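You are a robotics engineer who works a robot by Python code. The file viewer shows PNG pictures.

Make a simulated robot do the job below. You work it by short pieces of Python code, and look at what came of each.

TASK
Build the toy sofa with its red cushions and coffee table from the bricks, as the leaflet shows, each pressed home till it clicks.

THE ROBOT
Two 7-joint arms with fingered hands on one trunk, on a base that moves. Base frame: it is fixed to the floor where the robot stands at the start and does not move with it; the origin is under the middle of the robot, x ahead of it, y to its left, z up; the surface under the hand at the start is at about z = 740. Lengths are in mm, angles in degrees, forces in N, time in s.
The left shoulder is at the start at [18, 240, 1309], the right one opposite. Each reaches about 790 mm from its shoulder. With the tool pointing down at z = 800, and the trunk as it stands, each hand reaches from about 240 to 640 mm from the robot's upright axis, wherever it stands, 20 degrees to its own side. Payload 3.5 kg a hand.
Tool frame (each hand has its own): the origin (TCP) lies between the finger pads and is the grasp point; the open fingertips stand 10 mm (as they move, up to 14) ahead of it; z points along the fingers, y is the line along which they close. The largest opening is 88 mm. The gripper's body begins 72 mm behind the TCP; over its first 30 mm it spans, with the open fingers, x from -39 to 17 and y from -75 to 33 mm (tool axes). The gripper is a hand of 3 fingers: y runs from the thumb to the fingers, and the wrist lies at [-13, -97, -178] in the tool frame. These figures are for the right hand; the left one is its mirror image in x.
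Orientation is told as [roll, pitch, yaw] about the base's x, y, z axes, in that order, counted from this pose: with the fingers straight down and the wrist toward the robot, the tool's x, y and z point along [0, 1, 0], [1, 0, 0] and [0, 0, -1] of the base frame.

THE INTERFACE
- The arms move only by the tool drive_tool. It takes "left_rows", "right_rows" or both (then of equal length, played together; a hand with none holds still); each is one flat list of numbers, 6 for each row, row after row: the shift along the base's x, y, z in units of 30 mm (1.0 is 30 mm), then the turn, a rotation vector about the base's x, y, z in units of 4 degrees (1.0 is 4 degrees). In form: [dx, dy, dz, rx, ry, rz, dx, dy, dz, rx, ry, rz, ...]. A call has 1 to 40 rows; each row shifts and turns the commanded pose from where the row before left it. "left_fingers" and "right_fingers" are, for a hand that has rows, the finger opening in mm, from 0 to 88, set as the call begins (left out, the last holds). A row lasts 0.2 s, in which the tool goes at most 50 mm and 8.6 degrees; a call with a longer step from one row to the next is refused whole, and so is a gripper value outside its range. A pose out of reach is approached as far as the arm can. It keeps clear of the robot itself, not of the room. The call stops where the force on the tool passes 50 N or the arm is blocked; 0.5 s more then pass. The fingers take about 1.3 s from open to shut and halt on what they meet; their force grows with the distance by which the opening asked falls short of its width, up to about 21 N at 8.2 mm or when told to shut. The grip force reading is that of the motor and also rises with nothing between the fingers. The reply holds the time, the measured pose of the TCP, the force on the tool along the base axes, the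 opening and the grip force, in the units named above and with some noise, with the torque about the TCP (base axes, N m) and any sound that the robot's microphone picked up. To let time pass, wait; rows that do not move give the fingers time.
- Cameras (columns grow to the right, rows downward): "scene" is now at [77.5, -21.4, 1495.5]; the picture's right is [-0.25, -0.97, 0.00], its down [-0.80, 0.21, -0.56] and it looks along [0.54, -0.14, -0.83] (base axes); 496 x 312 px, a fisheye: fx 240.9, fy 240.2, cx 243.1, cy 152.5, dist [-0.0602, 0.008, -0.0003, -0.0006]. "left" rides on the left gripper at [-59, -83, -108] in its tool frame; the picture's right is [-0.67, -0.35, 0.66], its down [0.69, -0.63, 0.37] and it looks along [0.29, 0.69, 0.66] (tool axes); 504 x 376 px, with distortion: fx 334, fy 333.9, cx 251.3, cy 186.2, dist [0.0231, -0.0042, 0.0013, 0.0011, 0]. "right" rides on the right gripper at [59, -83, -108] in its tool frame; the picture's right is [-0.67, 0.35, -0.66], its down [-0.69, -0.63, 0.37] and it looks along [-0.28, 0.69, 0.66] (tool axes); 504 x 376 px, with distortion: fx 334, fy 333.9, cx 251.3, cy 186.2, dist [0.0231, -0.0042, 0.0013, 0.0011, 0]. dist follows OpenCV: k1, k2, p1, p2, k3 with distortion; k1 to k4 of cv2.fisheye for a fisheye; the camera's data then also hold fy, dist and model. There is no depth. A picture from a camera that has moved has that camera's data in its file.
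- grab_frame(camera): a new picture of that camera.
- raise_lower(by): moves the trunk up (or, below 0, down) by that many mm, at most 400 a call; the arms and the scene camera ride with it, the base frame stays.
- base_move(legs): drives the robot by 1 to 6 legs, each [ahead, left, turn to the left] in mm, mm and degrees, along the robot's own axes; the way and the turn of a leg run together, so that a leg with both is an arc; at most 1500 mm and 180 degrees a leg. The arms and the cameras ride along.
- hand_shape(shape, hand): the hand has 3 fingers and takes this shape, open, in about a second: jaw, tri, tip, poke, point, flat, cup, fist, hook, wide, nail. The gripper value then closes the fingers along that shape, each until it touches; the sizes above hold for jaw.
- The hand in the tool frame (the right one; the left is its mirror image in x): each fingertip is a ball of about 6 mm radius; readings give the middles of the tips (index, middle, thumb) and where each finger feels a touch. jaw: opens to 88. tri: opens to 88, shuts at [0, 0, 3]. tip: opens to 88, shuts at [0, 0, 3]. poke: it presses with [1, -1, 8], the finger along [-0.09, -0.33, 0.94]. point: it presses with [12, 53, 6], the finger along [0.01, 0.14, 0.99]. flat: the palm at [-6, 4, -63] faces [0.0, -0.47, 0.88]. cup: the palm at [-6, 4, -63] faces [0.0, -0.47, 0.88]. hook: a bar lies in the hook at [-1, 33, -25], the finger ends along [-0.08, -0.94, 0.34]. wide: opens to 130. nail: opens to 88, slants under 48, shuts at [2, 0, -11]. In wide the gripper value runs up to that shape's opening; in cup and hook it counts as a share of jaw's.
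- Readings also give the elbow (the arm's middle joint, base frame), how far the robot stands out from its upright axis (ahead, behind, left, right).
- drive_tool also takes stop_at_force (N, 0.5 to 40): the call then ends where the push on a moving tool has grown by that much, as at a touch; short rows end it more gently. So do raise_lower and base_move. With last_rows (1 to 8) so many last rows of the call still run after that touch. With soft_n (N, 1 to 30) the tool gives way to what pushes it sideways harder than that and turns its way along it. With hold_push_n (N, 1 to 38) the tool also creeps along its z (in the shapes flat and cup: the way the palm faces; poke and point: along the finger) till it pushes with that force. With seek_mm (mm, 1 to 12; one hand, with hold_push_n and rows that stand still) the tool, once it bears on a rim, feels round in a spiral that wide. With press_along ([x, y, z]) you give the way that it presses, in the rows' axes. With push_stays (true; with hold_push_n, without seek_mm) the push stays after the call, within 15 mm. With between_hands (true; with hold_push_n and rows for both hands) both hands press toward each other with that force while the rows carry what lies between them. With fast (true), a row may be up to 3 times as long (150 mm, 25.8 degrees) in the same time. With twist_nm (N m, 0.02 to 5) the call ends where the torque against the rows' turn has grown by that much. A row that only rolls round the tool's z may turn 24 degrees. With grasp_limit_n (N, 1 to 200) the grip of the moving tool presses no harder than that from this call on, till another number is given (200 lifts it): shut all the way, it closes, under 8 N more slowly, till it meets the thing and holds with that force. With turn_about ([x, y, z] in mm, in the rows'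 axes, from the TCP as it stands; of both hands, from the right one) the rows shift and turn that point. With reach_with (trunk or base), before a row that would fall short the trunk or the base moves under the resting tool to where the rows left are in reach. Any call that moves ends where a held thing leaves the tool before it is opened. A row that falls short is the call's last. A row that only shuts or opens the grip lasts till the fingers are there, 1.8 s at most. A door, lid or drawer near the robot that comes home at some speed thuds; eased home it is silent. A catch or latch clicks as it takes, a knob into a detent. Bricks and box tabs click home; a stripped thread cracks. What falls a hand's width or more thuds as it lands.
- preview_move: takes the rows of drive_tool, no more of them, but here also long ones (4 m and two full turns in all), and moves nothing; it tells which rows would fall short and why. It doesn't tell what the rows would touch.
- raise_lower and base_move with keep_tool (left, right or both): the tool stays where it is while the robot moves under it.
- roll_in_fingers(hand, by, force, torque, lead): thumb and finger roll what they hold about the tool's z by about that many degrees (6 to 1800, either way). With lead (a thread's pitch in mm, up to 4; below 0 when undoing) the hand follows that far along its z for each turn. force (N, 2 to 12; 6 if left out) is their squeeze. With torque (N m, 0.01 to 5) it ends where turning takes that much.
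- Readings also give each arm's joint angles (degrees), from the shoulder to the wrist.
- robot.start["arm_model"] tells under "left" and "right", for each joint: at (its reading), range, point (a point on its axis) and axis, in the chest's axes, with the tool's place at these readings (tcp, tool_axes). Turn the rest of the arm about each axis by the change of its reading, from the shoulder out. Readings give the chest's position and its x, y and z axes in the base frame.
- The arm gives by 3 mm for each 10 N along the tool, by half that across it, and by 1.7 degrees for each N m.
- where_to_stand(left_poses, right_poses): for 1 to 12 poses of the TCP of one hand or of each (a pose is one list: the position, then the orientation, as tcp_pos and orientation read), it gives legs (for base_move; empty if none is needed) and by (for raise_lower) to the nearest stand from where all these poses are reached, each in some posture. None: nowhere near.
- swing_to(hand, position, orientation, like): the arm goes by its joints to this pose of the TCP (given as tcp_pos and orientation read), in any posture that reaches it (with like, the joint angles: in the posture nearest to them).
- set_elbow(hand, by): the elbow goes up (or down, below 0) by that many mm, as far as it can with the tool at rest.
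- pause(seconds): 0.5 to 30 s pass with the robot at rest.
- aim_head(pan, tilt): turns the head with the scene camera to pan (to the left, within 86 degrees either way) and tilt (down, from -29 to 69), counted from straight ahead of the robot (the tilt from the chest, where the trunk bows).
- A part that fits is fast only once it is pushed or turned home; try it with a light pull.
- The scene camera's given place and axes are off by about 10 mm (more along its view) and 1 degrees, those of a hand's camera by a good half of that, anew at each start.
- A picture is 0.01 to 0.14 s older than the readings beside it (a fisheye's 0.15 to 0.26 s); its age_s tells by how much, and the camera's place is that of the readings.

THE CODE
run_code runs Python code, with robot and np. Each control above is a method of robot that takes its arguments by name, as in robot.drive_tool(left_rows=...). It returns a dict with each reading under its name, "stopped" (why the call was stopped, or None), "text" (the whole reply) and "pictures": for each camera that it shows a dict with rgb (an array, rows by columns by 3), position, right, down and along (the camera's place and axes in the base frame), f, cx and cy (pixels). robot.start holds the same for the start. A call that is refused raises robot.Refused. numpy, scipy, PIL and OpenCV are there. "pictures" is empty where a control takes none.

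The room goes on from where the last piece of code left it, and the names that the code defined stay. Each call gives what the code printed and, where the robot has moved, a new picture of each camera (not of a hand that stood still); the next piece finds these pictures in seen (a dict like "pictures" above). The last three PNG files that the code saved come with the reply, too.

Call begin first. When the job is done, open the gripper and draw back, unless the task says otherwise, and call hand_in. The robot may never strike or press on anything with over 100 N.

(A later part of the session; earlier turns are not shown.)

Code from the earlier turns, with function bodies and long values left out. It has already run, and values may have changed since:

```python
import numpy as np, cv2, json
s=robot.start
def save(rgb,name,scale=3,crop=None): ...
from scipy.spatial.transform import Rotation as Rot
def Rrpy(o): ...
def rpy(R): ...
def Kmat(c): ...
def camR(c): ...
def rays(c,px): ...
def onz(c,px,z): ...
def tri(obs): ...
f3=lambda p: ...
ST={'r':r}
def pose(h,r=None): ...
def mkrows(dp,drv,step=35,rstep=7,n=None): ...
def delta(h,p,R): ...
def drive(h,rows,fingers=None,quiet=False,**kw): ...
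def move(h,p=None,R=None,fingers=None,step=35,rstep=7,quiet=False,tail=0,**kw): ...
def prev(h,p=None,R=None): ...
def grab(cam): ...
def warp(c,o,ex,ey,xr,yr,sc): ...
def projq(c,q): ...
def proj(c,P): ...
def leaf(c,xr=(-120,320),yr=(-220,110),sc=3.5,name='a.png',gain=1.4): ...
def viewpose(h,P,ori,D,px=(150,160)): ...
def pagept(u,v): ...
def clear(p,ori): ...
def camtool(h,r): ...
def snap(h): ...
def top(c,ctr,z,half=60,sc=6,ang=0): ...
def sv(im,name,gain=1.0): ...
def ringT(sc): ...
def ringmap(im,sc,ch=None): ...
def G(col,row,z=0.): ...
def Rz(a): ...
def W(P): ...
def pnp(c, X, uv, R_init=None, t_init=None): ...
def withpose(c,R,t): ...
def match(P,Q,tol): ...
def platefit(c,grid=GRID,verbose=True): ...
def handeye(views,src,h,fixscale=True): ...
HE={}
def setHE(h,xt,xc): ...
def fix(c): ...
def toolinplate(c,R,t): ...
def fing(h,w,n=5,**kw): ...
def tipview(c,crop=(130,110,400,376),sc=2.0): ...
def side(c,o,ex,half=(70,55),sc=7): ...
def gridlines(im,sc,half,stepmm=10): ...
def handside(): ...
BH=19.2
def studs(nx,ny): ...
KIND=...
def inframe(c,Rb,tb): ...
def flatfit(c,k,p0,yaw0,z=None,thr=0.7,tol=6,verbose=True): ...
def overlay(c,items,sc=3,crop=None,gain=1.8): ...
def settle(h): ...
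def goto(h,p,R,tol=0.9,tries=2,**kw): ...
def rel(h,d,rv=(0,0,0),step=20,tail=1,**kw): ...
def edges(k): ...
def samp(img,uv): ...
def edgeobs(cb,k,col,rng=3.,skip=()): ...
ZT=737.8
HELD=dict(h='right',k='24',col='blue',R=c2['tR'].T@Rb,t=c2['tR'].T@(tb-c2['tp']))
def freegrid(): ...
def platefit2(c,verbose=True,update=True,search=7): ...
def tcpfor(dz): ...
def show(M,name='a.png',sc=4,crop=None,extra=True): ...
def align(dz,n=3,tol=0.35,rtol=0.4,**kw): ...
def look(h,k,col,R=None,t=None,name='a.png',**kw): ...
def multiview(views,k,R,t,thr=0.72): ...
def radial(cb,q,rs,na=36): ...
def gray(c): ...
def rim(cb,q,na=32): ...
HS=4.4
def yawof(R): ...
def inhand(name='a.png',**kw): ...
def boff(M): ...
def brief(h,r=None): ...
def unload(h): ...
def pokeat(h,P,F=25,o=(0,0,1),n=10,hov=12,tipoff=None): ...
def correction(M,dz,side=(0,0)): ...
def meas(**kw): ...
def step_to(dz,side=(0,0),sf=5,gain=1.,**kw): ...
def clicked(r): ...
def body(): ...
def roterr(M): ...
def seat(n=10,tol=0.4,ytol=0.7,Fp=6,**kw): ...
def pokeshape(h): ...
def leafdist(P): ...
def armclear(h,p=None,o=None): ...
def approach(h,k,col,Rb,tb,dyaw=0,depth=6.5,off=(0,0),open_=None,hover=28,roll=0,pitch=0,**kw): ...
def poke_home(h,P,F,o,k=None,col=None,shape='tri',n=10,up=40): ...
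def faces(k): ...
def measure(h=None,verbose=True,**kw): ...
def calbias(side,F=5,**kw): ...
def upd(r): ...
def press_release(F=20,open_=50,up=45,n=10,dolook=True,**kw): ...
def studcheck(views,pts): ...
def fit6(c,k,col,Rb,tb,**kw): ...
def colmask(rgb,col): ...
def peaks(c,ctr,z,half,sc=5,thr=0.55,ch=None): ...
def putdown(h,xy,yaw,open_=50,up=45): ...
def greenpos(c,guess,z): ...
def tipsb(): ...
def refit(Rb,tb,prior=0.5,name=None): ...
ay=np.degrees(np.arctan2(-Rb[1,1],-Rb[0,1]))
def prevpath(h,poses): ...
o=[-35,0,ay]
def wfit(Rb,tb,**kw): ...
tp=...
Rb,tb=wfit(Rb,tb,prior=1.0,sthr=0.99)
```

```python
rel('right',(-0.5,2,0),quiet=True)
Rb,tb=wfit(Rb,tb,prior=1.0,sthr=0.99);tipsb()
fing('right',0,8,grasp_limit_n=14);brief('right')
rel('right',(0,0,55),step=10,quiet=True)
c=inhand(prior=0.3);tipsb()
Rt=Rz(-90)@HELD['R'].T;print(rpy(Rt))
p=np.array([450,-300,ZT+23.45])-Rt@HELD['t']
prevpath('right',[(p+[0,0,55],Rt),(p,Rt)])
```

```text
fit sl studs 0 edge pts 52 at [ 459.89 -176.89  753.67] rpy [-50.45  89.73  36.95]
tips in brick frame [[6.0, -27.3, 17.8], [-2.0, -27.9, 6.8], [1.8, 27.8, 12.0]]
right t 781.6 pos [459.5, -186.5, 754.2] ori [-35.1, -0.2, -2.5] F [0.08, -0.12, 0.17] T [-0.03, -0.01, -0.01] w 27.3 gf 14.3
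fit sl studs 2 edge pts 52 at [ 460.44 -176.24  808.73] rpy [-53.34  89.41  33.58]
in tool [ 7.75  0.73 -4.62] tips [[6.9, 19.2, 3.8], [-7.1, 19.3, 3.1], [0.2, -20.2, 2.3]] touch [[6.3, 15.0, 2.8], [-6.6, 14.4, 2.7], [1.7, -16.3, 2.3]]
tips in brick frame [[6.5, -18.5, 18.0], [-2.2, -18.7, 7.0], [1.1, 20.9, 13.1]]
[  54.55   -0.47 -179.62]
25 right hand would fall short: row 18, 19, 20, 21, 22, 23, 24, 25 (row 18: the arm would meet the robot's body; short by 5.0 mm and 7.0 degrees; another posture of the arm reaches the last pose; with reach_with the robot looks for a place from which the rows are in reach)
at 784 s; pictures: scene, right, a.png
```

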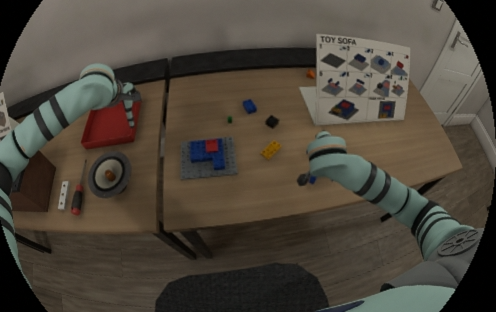

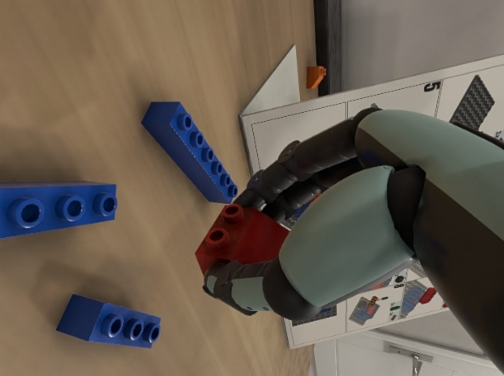

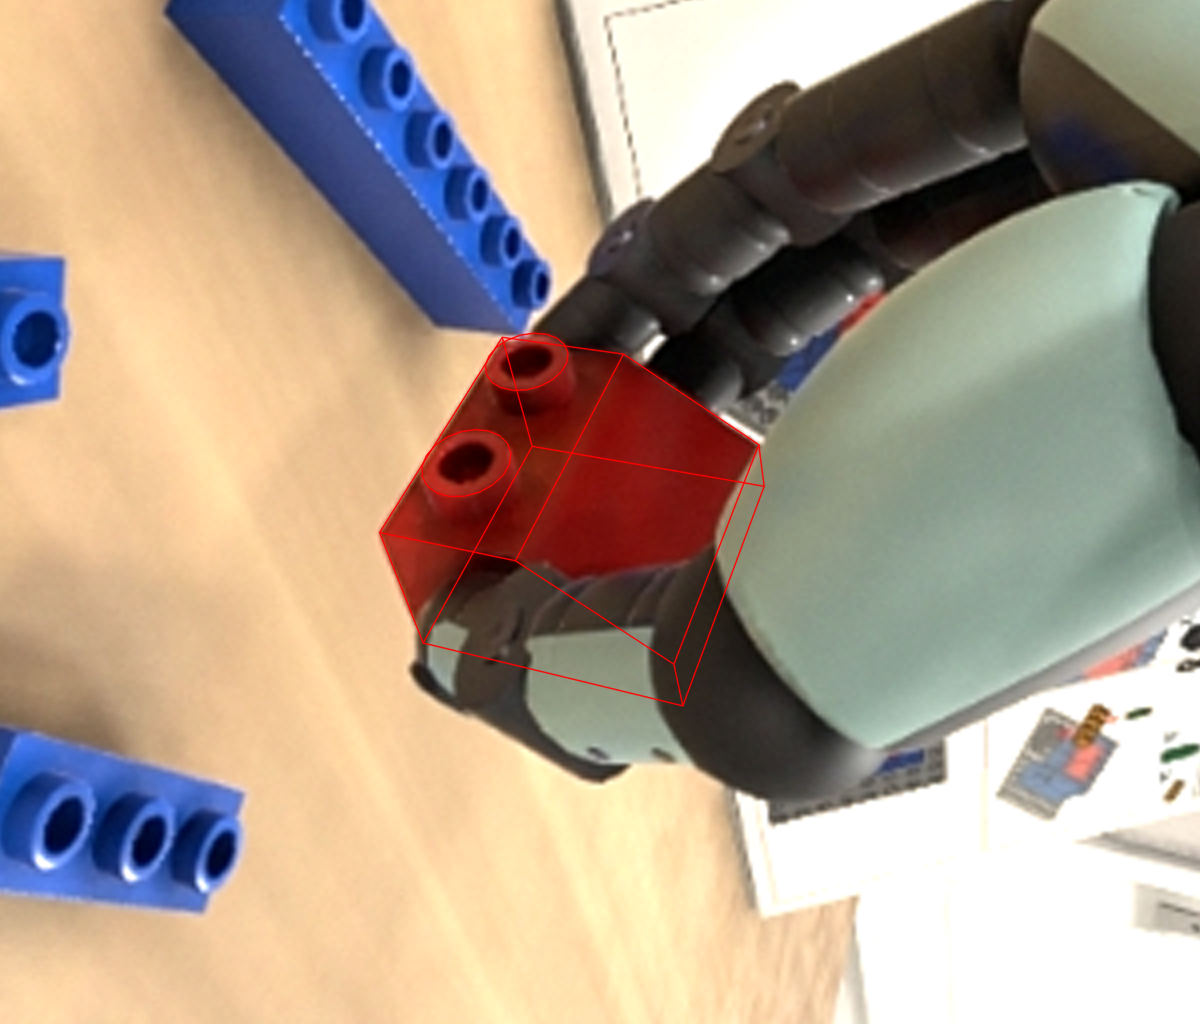

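```python
import inspect
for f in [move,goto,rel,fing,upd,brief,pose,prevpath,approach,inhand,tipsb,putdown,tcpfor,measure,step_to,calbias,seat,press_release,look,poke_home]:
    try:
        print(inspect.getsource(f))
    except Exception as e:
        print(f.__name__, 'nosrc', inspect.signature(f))
print(HELD)
```

```text
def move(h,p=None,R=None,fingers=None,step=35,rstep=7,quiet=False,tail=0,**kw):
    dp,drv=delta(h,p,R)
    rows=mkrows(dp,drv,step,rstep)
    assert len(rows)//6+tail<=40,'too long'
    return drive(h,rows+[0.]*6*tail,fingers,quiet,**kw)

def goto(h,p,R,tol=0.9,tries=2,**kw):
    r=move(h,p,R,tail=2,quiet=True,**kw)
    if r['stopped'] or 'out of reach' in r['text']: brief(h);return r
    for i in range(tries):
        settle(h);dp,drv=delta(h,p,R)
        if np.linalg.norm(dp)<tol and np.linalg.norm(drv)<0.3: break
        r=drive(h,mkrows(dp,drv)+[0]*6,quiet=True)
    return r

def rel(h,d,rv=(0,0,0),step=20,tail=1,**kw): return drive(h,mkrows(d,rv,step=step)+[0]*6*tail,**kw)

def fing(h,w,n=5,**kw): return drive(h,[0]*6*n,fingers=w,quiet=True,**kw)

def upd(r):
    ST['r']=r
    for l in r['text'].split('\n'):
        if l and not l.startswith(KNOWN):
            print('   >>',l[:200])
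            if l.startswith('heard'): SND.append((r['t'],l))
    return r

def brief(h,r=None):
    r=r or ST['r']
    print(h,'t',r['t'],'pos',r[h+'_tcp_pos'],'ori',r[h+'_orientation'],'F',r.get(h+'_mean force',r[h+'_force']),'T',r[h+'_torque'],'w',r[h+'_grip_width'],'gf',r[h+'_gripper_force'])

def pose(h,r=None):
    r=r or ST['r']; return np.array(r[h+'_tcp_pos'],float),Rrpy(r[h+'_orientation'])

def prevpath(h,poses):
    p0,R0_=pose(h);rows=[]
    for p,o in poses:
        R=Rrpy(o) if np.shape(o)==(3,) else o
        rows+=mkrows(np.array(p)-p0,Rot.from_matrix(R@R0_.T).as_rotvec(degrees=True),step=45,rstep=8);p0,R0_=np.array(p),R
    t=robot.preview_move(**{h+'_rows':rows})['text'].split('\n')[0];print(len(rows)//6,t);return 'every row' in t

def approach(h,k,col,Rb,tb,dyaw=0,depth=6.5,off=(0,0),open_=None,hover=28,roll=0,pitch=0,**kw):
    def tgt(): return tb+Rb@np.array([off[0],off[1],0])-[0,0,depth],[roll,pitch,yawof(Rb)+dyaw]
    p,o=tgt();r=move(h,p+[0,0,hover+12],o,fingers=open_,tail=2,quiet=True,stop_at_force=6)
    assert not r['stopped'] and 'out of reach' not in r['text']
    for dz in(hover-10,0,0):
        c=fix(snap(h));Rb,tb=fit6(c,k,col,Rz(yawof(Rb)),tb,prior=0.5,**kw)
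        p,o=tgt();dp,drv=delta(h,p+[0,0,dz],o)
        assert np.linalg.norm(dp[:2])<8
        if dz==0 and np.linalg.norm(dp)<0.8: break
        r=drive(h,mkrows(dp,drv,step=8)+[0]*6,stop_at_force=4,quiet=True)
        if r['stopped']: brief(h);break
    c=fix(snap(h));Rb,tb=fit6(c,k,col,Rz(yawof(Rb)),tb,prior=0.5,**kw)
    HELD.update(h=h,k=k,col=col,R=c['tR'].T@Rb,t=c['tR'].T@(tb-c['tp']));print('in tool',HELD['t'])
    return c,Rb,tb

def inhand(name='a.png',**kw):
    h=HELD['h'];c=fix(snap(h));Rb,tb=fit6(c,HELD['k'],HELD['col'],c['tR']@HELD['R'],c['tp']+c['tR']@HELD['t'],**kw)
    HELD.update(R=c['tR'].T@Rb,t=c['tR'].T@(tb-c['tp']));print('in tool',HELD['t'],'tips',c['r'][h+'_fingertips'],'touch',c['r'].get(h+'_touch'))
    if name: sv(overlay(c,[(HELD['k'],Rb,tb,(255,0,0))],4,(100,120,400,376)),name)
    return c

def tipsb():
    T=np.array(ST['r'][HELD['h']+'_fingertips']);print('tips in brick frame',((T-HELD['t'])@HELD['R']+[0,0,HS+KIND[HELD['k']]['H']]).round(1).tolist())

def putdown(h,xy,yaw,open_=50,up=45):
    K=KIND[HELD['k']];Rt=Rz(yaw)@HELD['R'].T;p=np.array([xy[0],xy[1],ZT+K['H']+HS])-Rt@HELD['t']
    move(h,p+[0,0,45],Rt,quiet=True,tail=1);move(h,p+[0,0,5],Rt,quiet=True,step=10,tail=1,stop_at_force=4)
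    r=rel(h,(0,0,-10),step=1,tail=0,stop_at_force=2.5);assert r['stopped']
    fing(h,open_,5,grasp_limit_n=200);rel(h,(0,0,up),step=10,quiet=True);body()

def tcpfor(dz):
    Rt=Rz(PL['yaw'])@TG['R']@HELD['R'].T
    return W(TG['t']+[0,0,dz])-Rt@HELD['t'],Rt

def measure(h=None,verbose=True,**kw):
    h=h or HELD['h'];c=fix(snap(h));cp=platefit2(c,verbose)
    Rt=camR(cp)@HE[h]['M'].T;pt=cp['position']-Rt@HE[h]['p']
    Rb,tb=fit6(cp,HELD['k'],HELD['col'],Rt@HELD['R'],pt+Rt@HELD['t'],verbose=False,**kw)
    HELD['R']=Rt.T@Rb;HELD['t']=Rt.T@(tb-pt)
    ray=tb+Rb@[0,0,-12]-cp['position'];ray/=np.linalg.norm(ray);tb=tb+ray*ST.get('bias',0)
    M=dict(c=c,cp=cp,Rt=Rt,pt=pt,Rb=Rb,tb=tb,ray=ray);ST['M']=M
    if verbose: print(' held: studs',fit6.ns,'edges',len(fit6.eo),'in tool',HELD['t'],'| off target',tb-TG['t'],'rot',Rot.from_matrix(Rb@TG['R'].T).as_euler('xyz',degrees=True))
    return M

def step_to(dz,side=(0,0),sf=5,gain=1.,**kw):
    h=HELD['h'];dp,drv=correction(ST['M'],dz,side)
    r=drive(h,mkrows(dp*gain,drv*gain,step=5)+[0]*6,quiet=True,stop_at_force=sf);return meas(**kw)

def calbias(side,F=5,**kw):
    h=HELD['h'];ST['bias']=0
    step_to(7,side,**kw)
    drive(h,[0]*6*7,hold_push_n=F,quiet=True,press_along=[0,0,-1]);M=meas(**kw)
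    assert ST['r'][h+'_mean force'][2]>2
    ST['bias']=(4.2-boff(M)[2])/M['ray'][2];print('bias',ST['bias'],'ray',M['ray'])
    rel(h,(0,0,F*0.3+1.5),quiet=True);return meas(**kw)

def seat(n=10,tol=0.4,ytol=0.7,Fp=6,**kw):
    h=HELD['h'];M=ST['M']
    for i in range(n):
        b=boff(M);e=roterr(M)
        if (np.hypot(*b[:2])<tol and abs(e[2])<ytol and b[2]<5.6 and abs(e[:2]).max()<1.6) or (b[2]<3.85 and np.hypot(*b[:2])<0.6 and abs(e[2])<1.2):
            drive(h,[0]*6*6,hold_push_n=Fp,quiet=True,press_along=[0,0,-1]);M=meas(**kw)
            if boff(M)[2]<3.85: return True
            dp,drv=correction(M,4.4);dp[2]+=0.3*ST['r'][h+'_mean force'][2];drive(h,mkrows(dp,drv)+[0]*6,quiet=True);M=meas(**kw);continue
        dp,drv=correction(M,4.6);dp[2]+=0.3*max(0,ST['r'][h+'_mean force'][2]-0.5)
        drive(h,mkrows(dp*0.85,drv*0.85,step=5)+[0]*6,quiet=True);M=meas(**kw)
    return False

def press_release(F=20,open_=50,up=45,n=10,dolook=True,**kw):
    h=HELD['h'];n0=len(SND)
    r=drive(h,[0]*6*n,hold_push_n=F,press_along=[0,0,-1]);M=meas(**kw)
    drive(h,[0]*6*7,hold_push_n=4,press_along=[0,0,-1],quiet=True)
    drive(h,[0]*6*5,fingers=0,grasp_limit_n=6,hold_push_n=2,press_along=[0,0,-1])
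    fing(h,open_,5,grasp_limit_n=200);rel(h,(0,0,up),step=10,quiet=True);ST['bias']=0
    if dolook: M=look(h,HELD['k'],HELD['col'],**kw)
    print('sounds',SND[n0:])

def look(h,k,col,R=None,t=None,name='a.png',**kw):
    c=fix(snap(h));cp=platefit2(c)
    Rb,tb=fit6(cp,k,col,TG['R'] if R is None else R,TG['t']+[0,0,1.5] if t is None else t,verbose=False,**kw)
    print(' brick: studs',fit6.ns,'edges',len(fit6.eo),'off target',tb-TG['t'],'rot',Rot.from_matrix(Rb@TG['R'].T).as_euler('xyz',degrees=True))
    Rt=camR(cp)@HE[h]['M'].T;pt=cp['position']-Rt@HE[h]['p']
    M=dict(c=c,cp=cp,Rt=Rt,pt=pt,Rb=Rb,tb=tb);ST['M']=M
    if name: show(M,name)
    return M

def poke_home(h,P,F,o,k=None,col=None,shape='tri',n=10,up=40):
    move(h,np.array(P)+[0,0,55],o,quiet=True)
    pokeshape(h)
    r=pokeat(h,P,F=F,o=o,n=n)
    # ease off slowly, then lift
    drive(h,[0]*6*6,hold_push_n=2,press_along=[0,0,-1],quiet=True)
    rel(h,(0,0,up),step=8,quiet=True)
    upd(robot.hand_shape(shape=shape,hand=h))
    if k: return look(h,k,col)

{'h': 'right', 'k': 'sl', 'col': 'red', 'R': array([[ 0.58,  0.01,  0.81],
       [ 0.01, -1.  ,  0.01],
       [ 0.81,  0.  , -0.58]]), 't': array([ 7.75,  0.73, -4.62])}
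at 784 s; pictures: none, as the robot has not moved
```

```python
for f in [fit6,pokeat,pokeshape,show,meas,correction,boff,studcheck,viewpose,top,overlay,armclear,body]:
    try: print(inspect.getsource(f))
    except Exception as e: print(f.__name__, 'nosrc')
print(KIND['sl'])
c=inhand('a.png');tipsb()
print(Rot.from_matrix(Rz(90)@HELD['R'].T@Rrpy([0,0,0]).T).as_euler('xyz',degrees=True))
s=snap('scene');sv(cv2.resize(s['rgb'],None,fx=2.5,fy=2.5,interpolation=cv2.INTER_CUBIC),'b.png')
brief('right')
```

```text
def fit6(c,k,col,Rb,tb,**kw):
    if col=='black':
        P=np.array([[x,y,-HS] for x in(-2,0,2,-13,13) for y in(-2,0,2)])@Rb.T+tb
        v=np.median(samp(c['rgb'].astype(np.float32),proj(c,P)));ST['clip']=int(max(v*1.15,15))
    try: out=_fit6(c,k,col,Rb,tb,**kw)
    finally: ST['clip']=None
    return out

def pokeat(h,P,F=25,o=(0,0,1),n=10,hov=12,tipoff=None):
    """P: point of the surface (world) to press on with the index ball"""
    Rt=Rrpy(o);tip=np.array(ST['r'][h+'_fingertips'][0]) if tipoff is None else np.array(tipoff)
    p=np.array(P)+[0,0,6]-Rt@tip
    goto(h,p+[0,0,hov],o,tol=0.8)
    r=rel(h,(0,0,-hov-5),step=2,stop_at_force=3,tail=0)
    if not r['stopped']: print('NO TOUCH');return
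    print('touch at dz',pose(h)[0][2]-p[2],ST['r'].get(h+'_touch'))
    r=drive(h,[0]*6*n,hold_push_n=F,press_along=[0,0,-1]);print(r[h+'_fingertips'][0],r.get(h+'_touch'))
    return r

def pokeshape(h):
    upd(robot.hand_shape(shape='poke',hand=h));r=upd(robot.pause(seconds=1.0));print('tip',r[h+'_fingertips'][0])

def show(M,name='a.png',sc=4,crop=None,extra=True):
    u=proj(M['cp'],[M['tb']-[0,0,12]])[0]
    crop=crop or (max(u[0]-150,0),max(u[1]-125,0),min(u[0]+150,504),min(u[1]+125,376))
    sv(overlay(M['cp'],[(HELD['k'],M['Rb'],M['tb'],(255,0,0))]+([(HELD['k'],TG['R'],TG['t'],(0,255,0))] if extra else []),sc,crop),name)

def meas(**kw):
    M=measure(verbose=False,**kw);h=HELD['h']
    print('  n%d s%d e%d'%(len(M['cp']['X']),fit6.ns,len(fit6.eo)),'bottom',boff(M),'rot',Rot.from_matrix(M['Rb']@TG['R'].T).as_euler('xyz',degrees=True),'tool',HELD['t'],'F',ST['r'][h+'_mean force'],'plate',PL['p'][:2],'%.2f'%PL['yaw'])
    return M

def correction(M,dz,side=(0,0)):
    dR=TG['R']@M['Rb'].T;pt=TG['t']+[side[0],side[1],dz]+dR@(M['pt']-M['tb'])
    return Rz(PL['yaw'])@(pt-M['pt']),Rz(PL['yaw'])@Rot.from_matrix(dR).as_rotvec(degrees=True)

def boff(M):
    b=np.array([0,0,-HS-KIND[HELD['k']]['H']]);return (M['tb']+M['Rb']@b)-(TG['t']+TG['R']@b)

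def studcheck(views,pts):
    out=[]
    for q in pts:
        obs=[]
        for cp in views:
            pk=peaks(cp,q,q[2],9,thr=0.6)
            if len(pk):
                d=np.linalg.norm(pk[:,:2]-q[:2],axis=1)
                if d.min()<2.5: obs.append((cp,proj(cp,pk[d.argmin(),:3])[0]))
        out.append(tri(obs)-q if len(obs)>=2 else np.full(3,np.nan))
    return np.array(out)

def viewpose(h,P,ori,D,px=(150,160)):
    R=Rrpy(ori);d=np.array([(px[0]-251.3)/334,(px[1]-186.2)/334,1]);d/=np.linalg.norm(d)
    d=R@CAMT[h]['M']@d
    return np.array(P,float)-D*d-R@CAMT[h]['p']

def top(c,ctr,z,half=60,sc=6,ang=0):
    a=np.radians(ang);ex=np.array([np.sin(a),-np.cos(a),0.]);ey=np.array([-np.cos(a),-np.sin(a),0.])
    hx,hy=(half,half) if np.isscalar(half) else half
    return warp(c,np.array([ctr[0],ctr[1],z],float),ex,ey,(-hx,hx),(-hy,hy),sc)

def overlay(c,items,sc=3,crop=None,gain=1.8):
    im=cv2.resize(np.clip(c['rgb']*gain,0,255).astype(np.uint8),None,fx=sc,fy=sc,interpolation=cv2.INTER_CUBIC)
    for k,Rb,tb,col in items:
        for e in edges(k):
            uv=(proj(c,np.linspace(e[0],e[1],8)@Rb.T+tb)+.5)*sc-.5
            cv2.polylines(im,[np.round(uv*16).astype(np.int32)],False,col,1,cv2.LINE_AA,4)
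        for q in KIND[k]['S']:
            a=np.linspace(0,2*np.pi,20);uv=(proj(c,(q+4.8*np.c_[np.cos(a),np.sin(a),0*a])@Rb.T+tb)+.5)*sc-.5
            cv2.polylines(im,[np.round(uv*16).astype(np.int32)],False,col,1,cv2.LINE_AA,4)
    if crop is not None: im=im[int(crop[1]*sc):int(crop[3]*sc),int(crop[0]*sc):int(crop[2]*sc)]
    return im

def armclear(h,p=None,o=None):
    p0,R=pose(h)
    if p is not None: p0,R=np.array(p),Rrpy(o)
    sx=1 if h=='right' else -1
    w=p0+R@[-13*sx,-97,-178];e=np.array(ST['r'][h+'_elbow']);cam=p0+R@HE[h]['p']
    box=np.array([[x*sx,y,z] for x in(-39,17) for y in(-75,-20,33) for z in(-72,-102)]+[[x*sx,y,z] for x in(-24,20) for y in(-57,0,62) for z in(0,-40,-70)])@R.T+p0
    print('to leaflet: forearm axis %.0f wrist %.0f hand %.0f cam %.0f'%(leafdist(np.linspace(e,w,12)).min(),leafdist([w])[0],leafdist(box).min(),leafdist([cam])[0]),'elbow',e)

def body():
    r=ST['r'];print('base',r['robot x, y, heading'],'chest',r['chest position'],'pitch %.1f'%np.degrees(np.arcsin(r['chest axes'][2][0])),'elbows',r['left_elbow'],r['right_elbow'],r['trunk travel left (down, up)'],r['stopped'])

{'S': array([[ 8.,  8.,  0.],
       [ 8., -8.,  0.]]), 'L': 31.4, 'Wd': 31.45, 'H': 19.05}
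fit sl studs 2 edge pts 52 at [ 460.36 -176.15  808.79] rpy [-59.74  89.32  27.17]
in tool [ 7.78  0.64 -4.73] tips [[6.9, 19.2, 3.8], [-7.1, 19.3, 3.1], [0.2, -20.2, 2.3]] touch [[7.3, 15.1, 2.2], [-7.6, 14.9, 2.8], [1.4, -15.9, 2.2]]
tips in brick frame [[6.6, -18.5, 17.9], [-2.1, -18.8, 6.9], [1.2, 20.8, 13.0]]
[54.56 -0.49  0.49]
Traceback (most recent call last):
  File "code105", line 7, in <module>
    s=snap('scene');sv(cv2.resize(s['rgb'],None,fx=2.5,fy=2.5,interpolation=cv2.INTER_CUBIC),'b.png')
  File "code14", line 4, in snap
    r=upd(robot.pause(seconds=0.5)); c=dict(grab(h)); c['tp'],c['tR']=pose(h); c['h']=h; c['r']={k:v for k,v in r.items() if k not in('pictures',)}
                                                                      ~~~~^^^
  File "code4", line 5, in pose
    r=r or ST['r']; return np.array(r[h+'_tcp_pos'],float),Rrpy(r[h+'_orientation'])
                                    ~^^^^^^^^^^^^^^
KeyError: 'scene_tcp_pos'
at 785 s; pictures: scene, a.png
```

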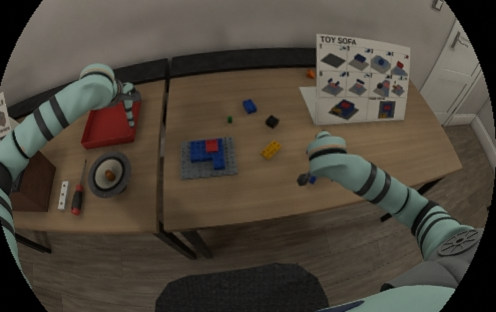

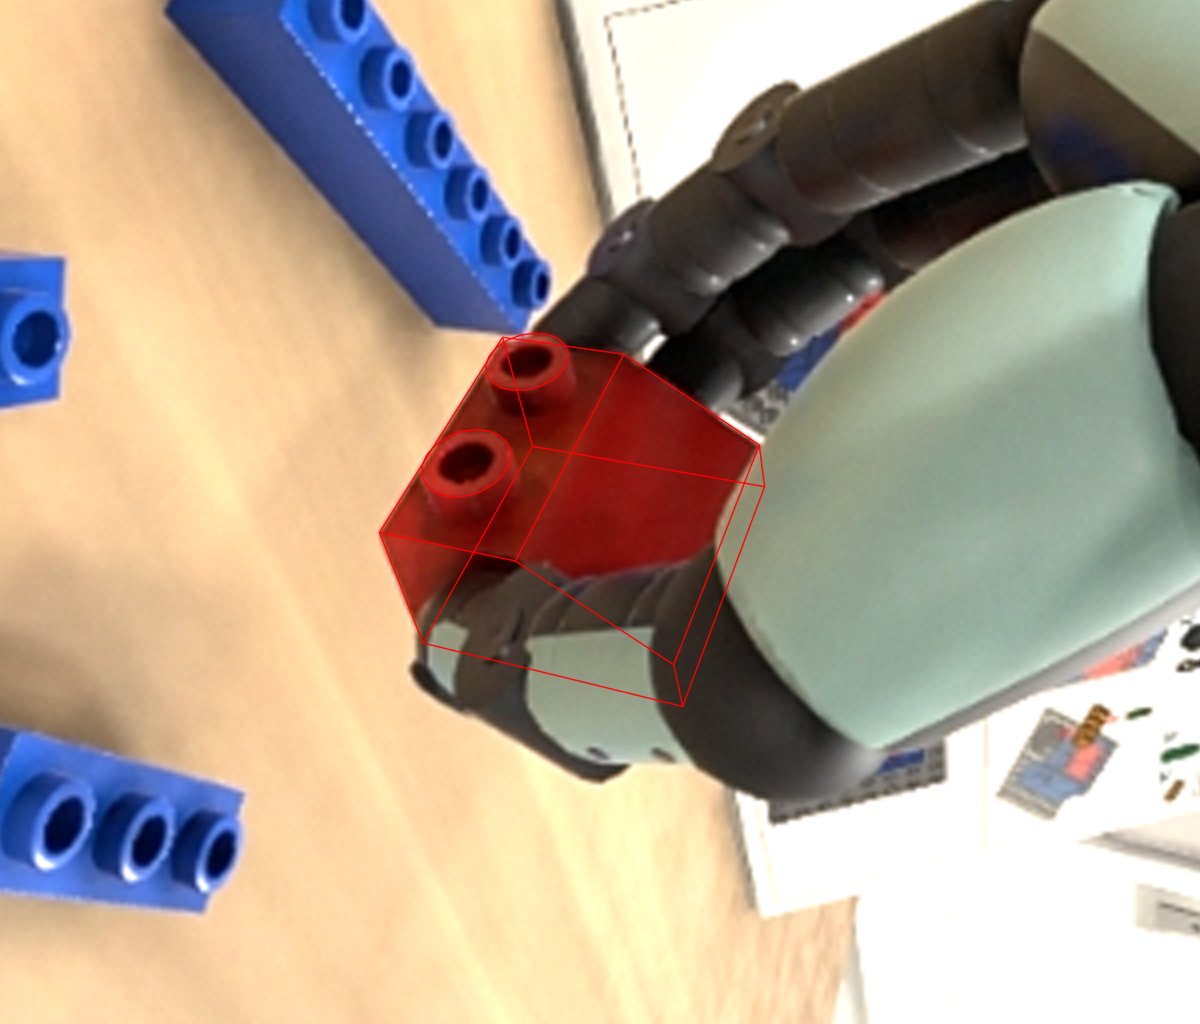

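```python
h='right';K=KIND['sl']
Rt=Rz(90)@HELD['R'].T;p=np.array([450,-300,ZT+K['H']+HS])-Rt@HELD['t'];print(p,HS)
prevpath(h,[([450,-290,835],[0,0,0]),(p+[0,0,50],Rt),(p,Rt)])
box=np.array([[x,y,z] for x in(-39,17) for y in(-75,33) for z in(-72,-102)]+[[-13,-97,-178]])
print((box@Rt.T+p).round(0))
body()
```

```text
[ 449.44 -300.67  752.16] 4.4
14 every row is in reach
[[ 375. -383.  762.]
 [ 375. -407.  779.]
 [ 483. -382.  762.]
 [ 483. -406.  780.]
 [ 374. -350.  807.]
 [ 374. -375.  825.]
 [ 482. -349.  808.]
 [ 482. -374.  825.]
 [ 353. -454.  844.]]
base [18.4, 117.4, -0.2] chest [35.2, 120.3, 1151.1] pitch 8.0 elbows [327.7, 542.9, 1110.5] [176.7, -308.5, 932.5] [-227.0, 227.0] None
at 785 s; pictures: scene
```

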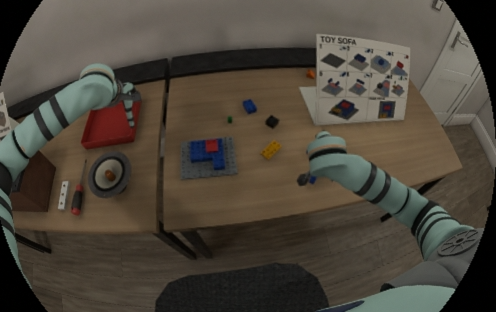

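```python
r=move(h,[450,-290,835],[0,0,0],quiet=True,rstep=6)
Rt=Rx(-2)@Rz(90)@HELD['R'].T if 'Rx' in globals() else Rot.from_euler('x',-2,degrees=True).as_matrix()@Rz(90)@HELD['R'].T
p=np.array([450,-300,ZT+K['H']+HS])-Rt@HELD['t']
r=move(h,p+[0,0,45],Rt,rstep=6,tail=1);
c=inhand(None)
r=move(h,p+[0,0,12],Rt,step=10,tail=1,stop_at_force=4)
c=inhand('a.png');tipsb();body()
```

```text
right t 788.8 pos [450.0, -301.0, 796.3] ori [52.3, -1.0, 0.4] F [1.3, -0.1, -0.8] T [0.0, 0.01, -0.03] w 26.2 gf 13.8
fit sl studs 2 edge pts 48 at [ 448.89 -300.79  806.42] rpy [-0.9   2.08 91.33]
in tool [ 8.38 -0.94 -6.07] tips [[8.1, 18.9, 3.2], [-7.1, 19.3, 3.1], [0.6, -18.8, 1.8]] touch [[7.3, 14.9, 3.1], [-6.8, 14.7, 3.0], [1.0, -16.0, 1.6]]
right t 791.0 pos [448.6, -301.7, 763.9] ori [52.4, -0.5, 0.4] F [0.1, 0.1, -1.0] T [0.02, 0.01, 0.01] w 26.2 gf 13.8
fit sl studs 2 edge pts 47 at [ 447.64 -301.33  774.16] rpy [-0.39  2.17 91.36]
in tool [ 8.34 -0.88 -5.99] tips [[8.1, 18.9, 3.2], [-7.1, 19.3, 3.1], [0.6, -18.8, 1.8]] touch [[8.2, 15.4, 3.3], [-7.5, 14.9, 3.3], [0.7, -17.4, 2.2]]
tips in brick frame [[7.0, -19.9, 17.9], [-2.0, -20.1, 5.6], [2.1, 17.9, 12.6]]
base [18.4, 117.4, -0.2] chest [34.9, 119.4, 1150.9] pitch 8.0 elbows [327.7, 542.9, 1110.5] [99.5, -355.1, 960.3] [-227.0, 227.0] None
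at 792 s; pictures: scene, right, a.png
```

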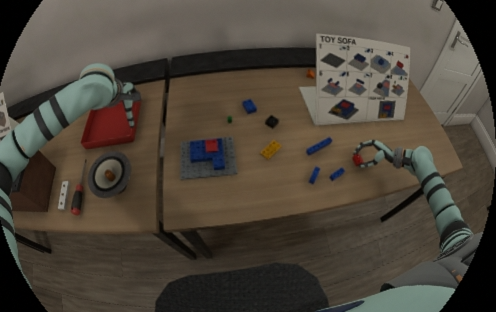

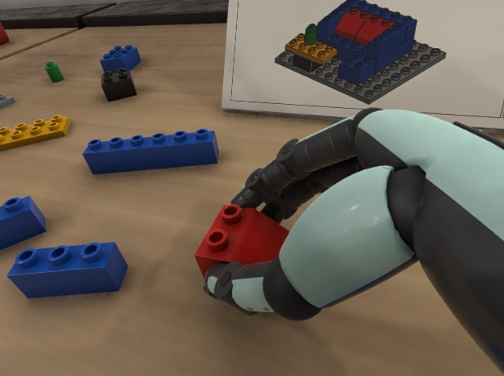

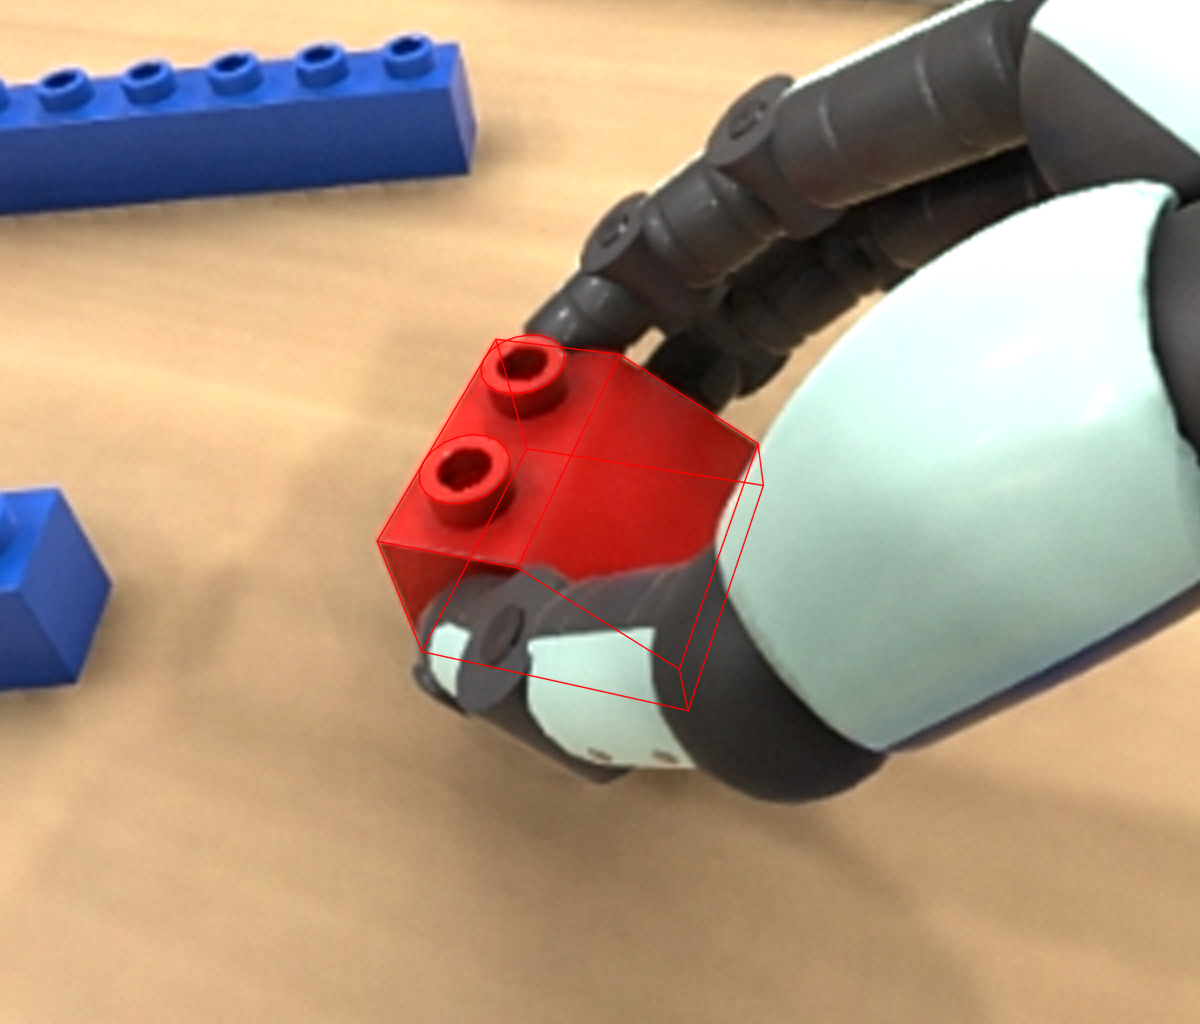

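```python
rel(h,(0,0,-7),step=3,tail=1,stop_at_force=3)
r=rel(h,(0,0,-9),step=1,tail=0,stop_at_force=2.5);print(r['stopped'])
c=inhand(None)
if r['stopped']:
    fing(h,50,5,grasp_limit_n=200);rel(h,(0,-8,50),step=10)
    c=fix(snap(h));Rb,tb=fit6(c,'sl','red',Rz(91),np.array([447.6,-301,761.3]));SL=(Rb,tb)
    sv(overlay(c,[('sl',Rb,tb,(255,0,0))],3),'a.png')
```

```text
right t 792.5 pos [448.1, -300.7, 758.7] ori [52.4, -0.4, 0.4] F [0.1, 0.6, -0.1] T [0.02, -0.01, -0.02] w 26.2 gf 13.8
   >> stopped in row 8 (right hand): the force on the tool changed by as much as was asked; the commanded pose now lies on the row's line, as far along as the tool got
right t 794.5 pos [448.5, -301.7, 754.5] ori [52.3, -0.5, 0.5] F [-0.7, -0.8, 0.5] T [0.02, 0.01, 0.01] w 26.2 gf 13.8
stopped in row 8 (right hand): the force on the tool changed by as much as was asked; the commanded pose now lies on the row's line, as far along as the tool got
fit sl studs 2 edge pts 46 at [ 447.26 -301.39  765.09] rpy [-0.53  2.17 91.42]
in tool [ 8.53 -1.14 -6.31] tips [[8.1, 18.9, 3.2], [-6.8, 17.4, 2.2], [0.6, -18.8, 1.8]] touch [[8.2, 15.1, 2.9], [-7.4, 14.3, 2.7], [0.4, -16.9, 2.0]]
right t 799.0 pos [449.6, -308.1, 802.3] ori [52.3, -0.5, 0.5] F [0.5, 0.4, 0.3] T [0.0, -0.01, 0.0] w 49.9 gf 0.0
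fit sl studs 1 edge pts 43 at [ 447.72 -300.53  761.78] rpy [-1.03 -0.29 91.22]
at 799 s; pictures: scene, right, a.png
```

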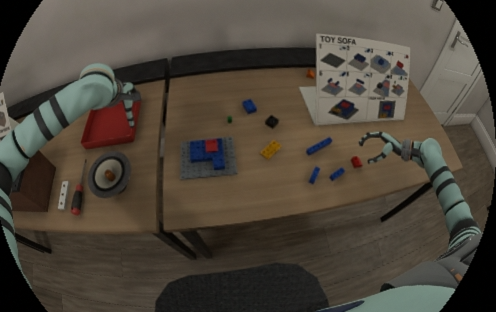

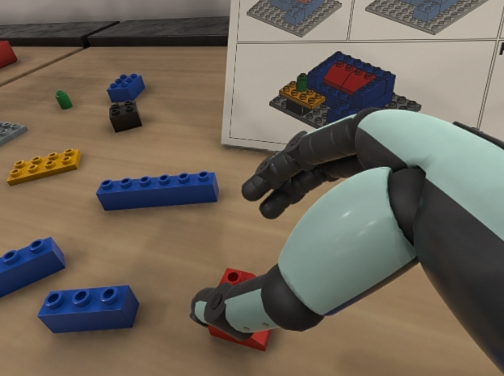

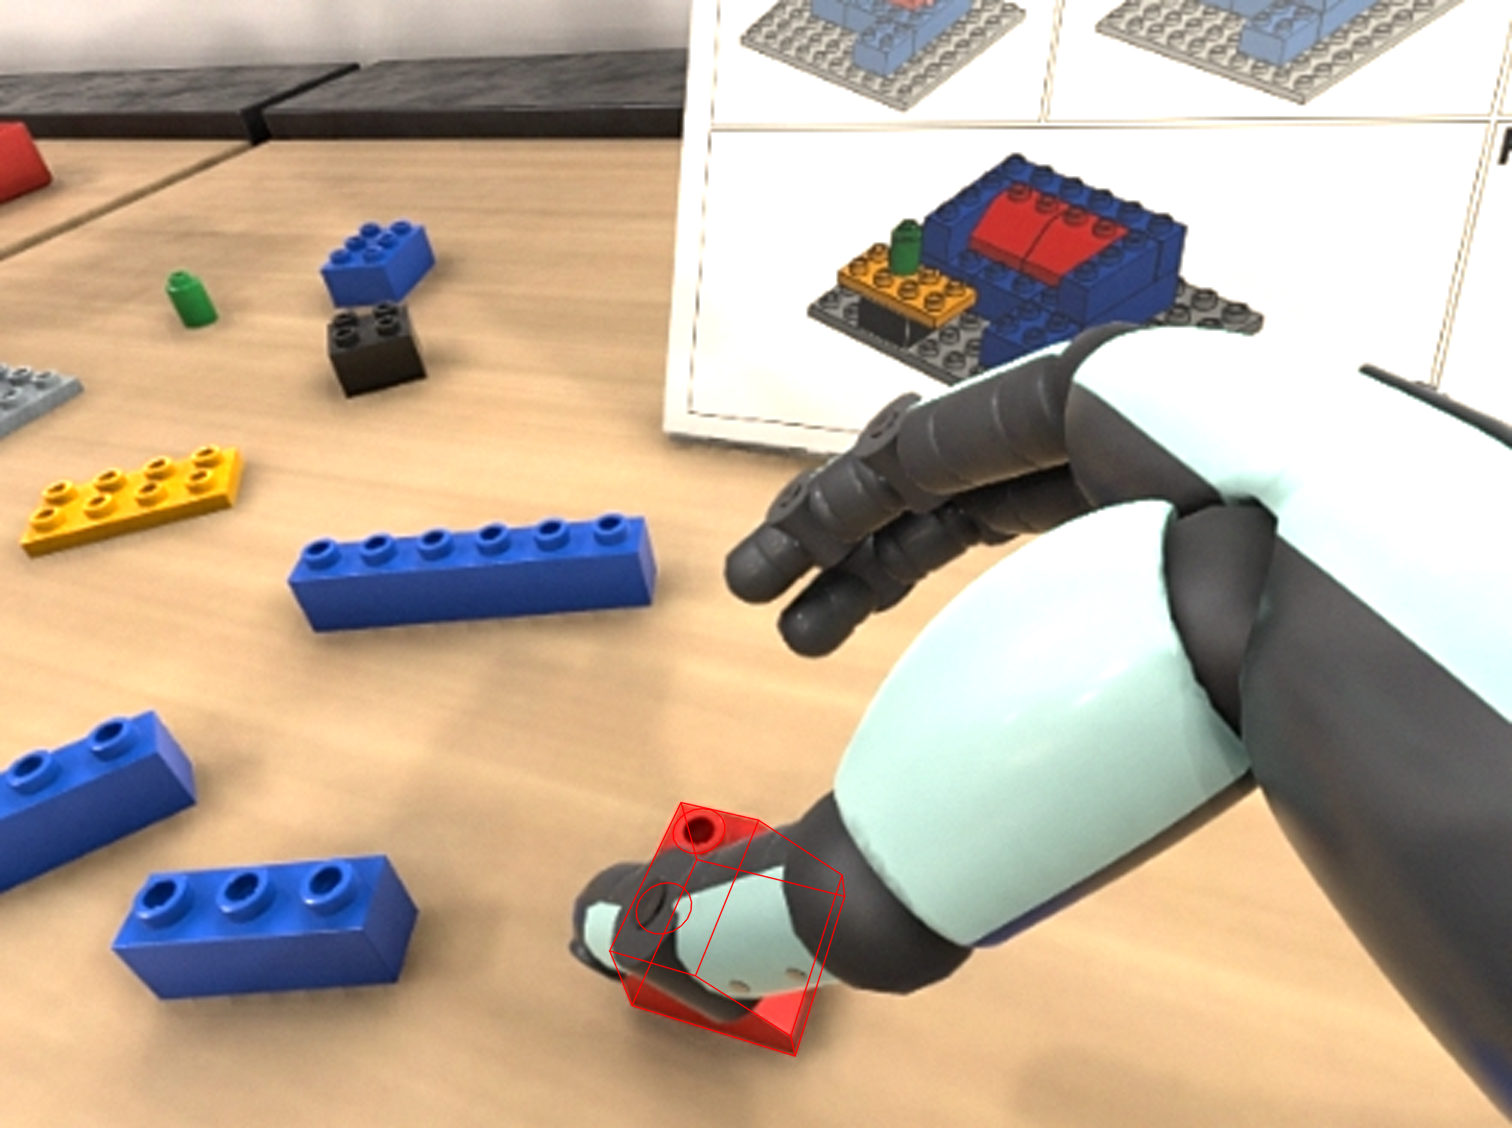

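```python
print(HE.keys(),{k:v['p'] for k,v in HE.items()})
TG=dict(R=np.eye(3),t=G(3.5,2.5,2*BH));P=W(TG['t']);print(P)
print(ST['r']['left_joints'] if 'left_joints' in ST['r'] else [k for k in ST['r'] if 'left' in k])
prevpath('right',[([449,-300,810],[0,0,1]),([449,-300,754],[0,0,1]),([449,-300,830],[0,0,1]),([410,117,830],[0,0,0]),([410,117,754],[0,0,0])])
prevpath('left',[([410,117,850],[0,0,0]),([410,117,754],[0,0,0]),([410,117,830],[0,0,0]),(P+[0,20,40],[0,0,-92]),(P+[0,20,-3],[0,0,-92])])
for pit in (10,16,22):
    prevpath('left',[(P+[11,20,50],[0,pit,-2.6]),(P+[11,20,0],[0,pit,-2.6]),(P+[11,0,-3],[0,pit,-2.6])])
    prevpath('right',[([449,-300,850],[0,0,1]),(P+[11,20,50],[0,pit,-2.6]),(P+[11,20,0],[0,pit,-2.6]),(P+[11,0,-3],[0,pit,-2.6])])
```

```text
dict_keys(['left', 'right']) {'left': array([ -53.56,  -84.69, -111.98]), 'right': array([  56.69,  -87.8 , -108.06])}
[561.18 159.84 788.26]
['left_tcp_pos', 'left_orientation', 'left_force', 'left_mean force', 'left_torque', 'left_grip_width', 'left_gripper_force', 'left_shape', 'left_fingertips', 'left_joint angles', 'left_elbow', 'trunk travel left (down, up)']
23 every row is in reach
25 every row is in reach
7 every row is in reach
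22 every row is in reach
7 every row is in reach
22 every row is in reach
7 every row is in reach
22 every row is in reach
at 799 s; pictures: scene
```

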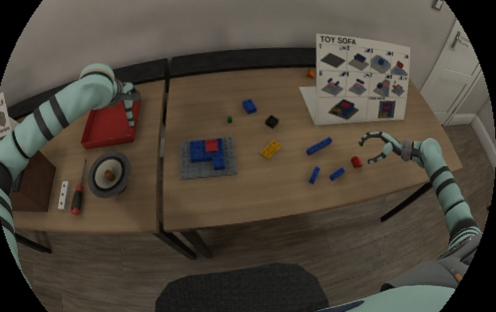

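```python
h='right'
move(h,[449,-303,815],[0,0,1],quiet=True,rstep=6)
c,Rb,tb=approach(h,'sl','red',Rz(91.2),np.array([447.7,-300.5,761.3]),dyaw=-90,depth=7.5,off=(2.5,0),open_=50)
sv(overlay(c,[('sl',Rb,tb,(255,0,0))],3),'b.png')
fing(h,0,8,grasp_limit_n=14);brief(h)
rel(h,(0,0,12),step=6)
inhand();tipsb()
```

```text
fit sl studs 2 edge pts 126 at [ 448.64 -302.76  760.83] rpy [-0.05 -0.09 90.97]
fit sl studs 2 edge pts 128 at [ 448.34 -302.5   761.31] rpy [-0.12 -0.15 91.01]
fit sl studs 2 edge pts 127 at [ 447.29 -302.57  762.56] rpy [-0.18 -0.11 91.15]
fit sl studs 2 edge pts 127 at [ 447.3  -302.6   762.45] rpy [-0.21 -0.1  91.18]
in tool [-1.89  0.48 -7.55]
right t 810.4 pos [446.8, -300.7, 754.9] ori [0.1, -0.2, 1.3] F [-0.07, -0.02, 0.09] T [0.0, 0.02, 0.0] w 27.0 gf 14.1
right t 811.1 pos [448.1, -300.9, 765.3] ori [0.0, -0.3, 1.3] F [-0.6, 0.4, -0.7] T [0.02, -0.01, -0.02] w 27.0 gf 13.9
fit sl studs 2 edge pts 106 at [ 447.65 -303.1   773.27] rpy [-0.17 -0.04 92.93]
in tool [-2.19 -0.46 -8.07] tips [[8.1, 18.2, 3.2], [-7.8, 19.0, 2.8], [0.2, -20.4, 1.9]] touch [[6.9, 14.9, 2.0], [-8.7, 16.1, 2.3], [0.3, -17.2, 1.2]]
tips in brick frame [[9.7, -19.0, 12.2], [-6.2, -19.3, 12.6], [2.9, 19.8, 13.4]]
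at 812 s; pictures: scene, right, b.png, a.png
```

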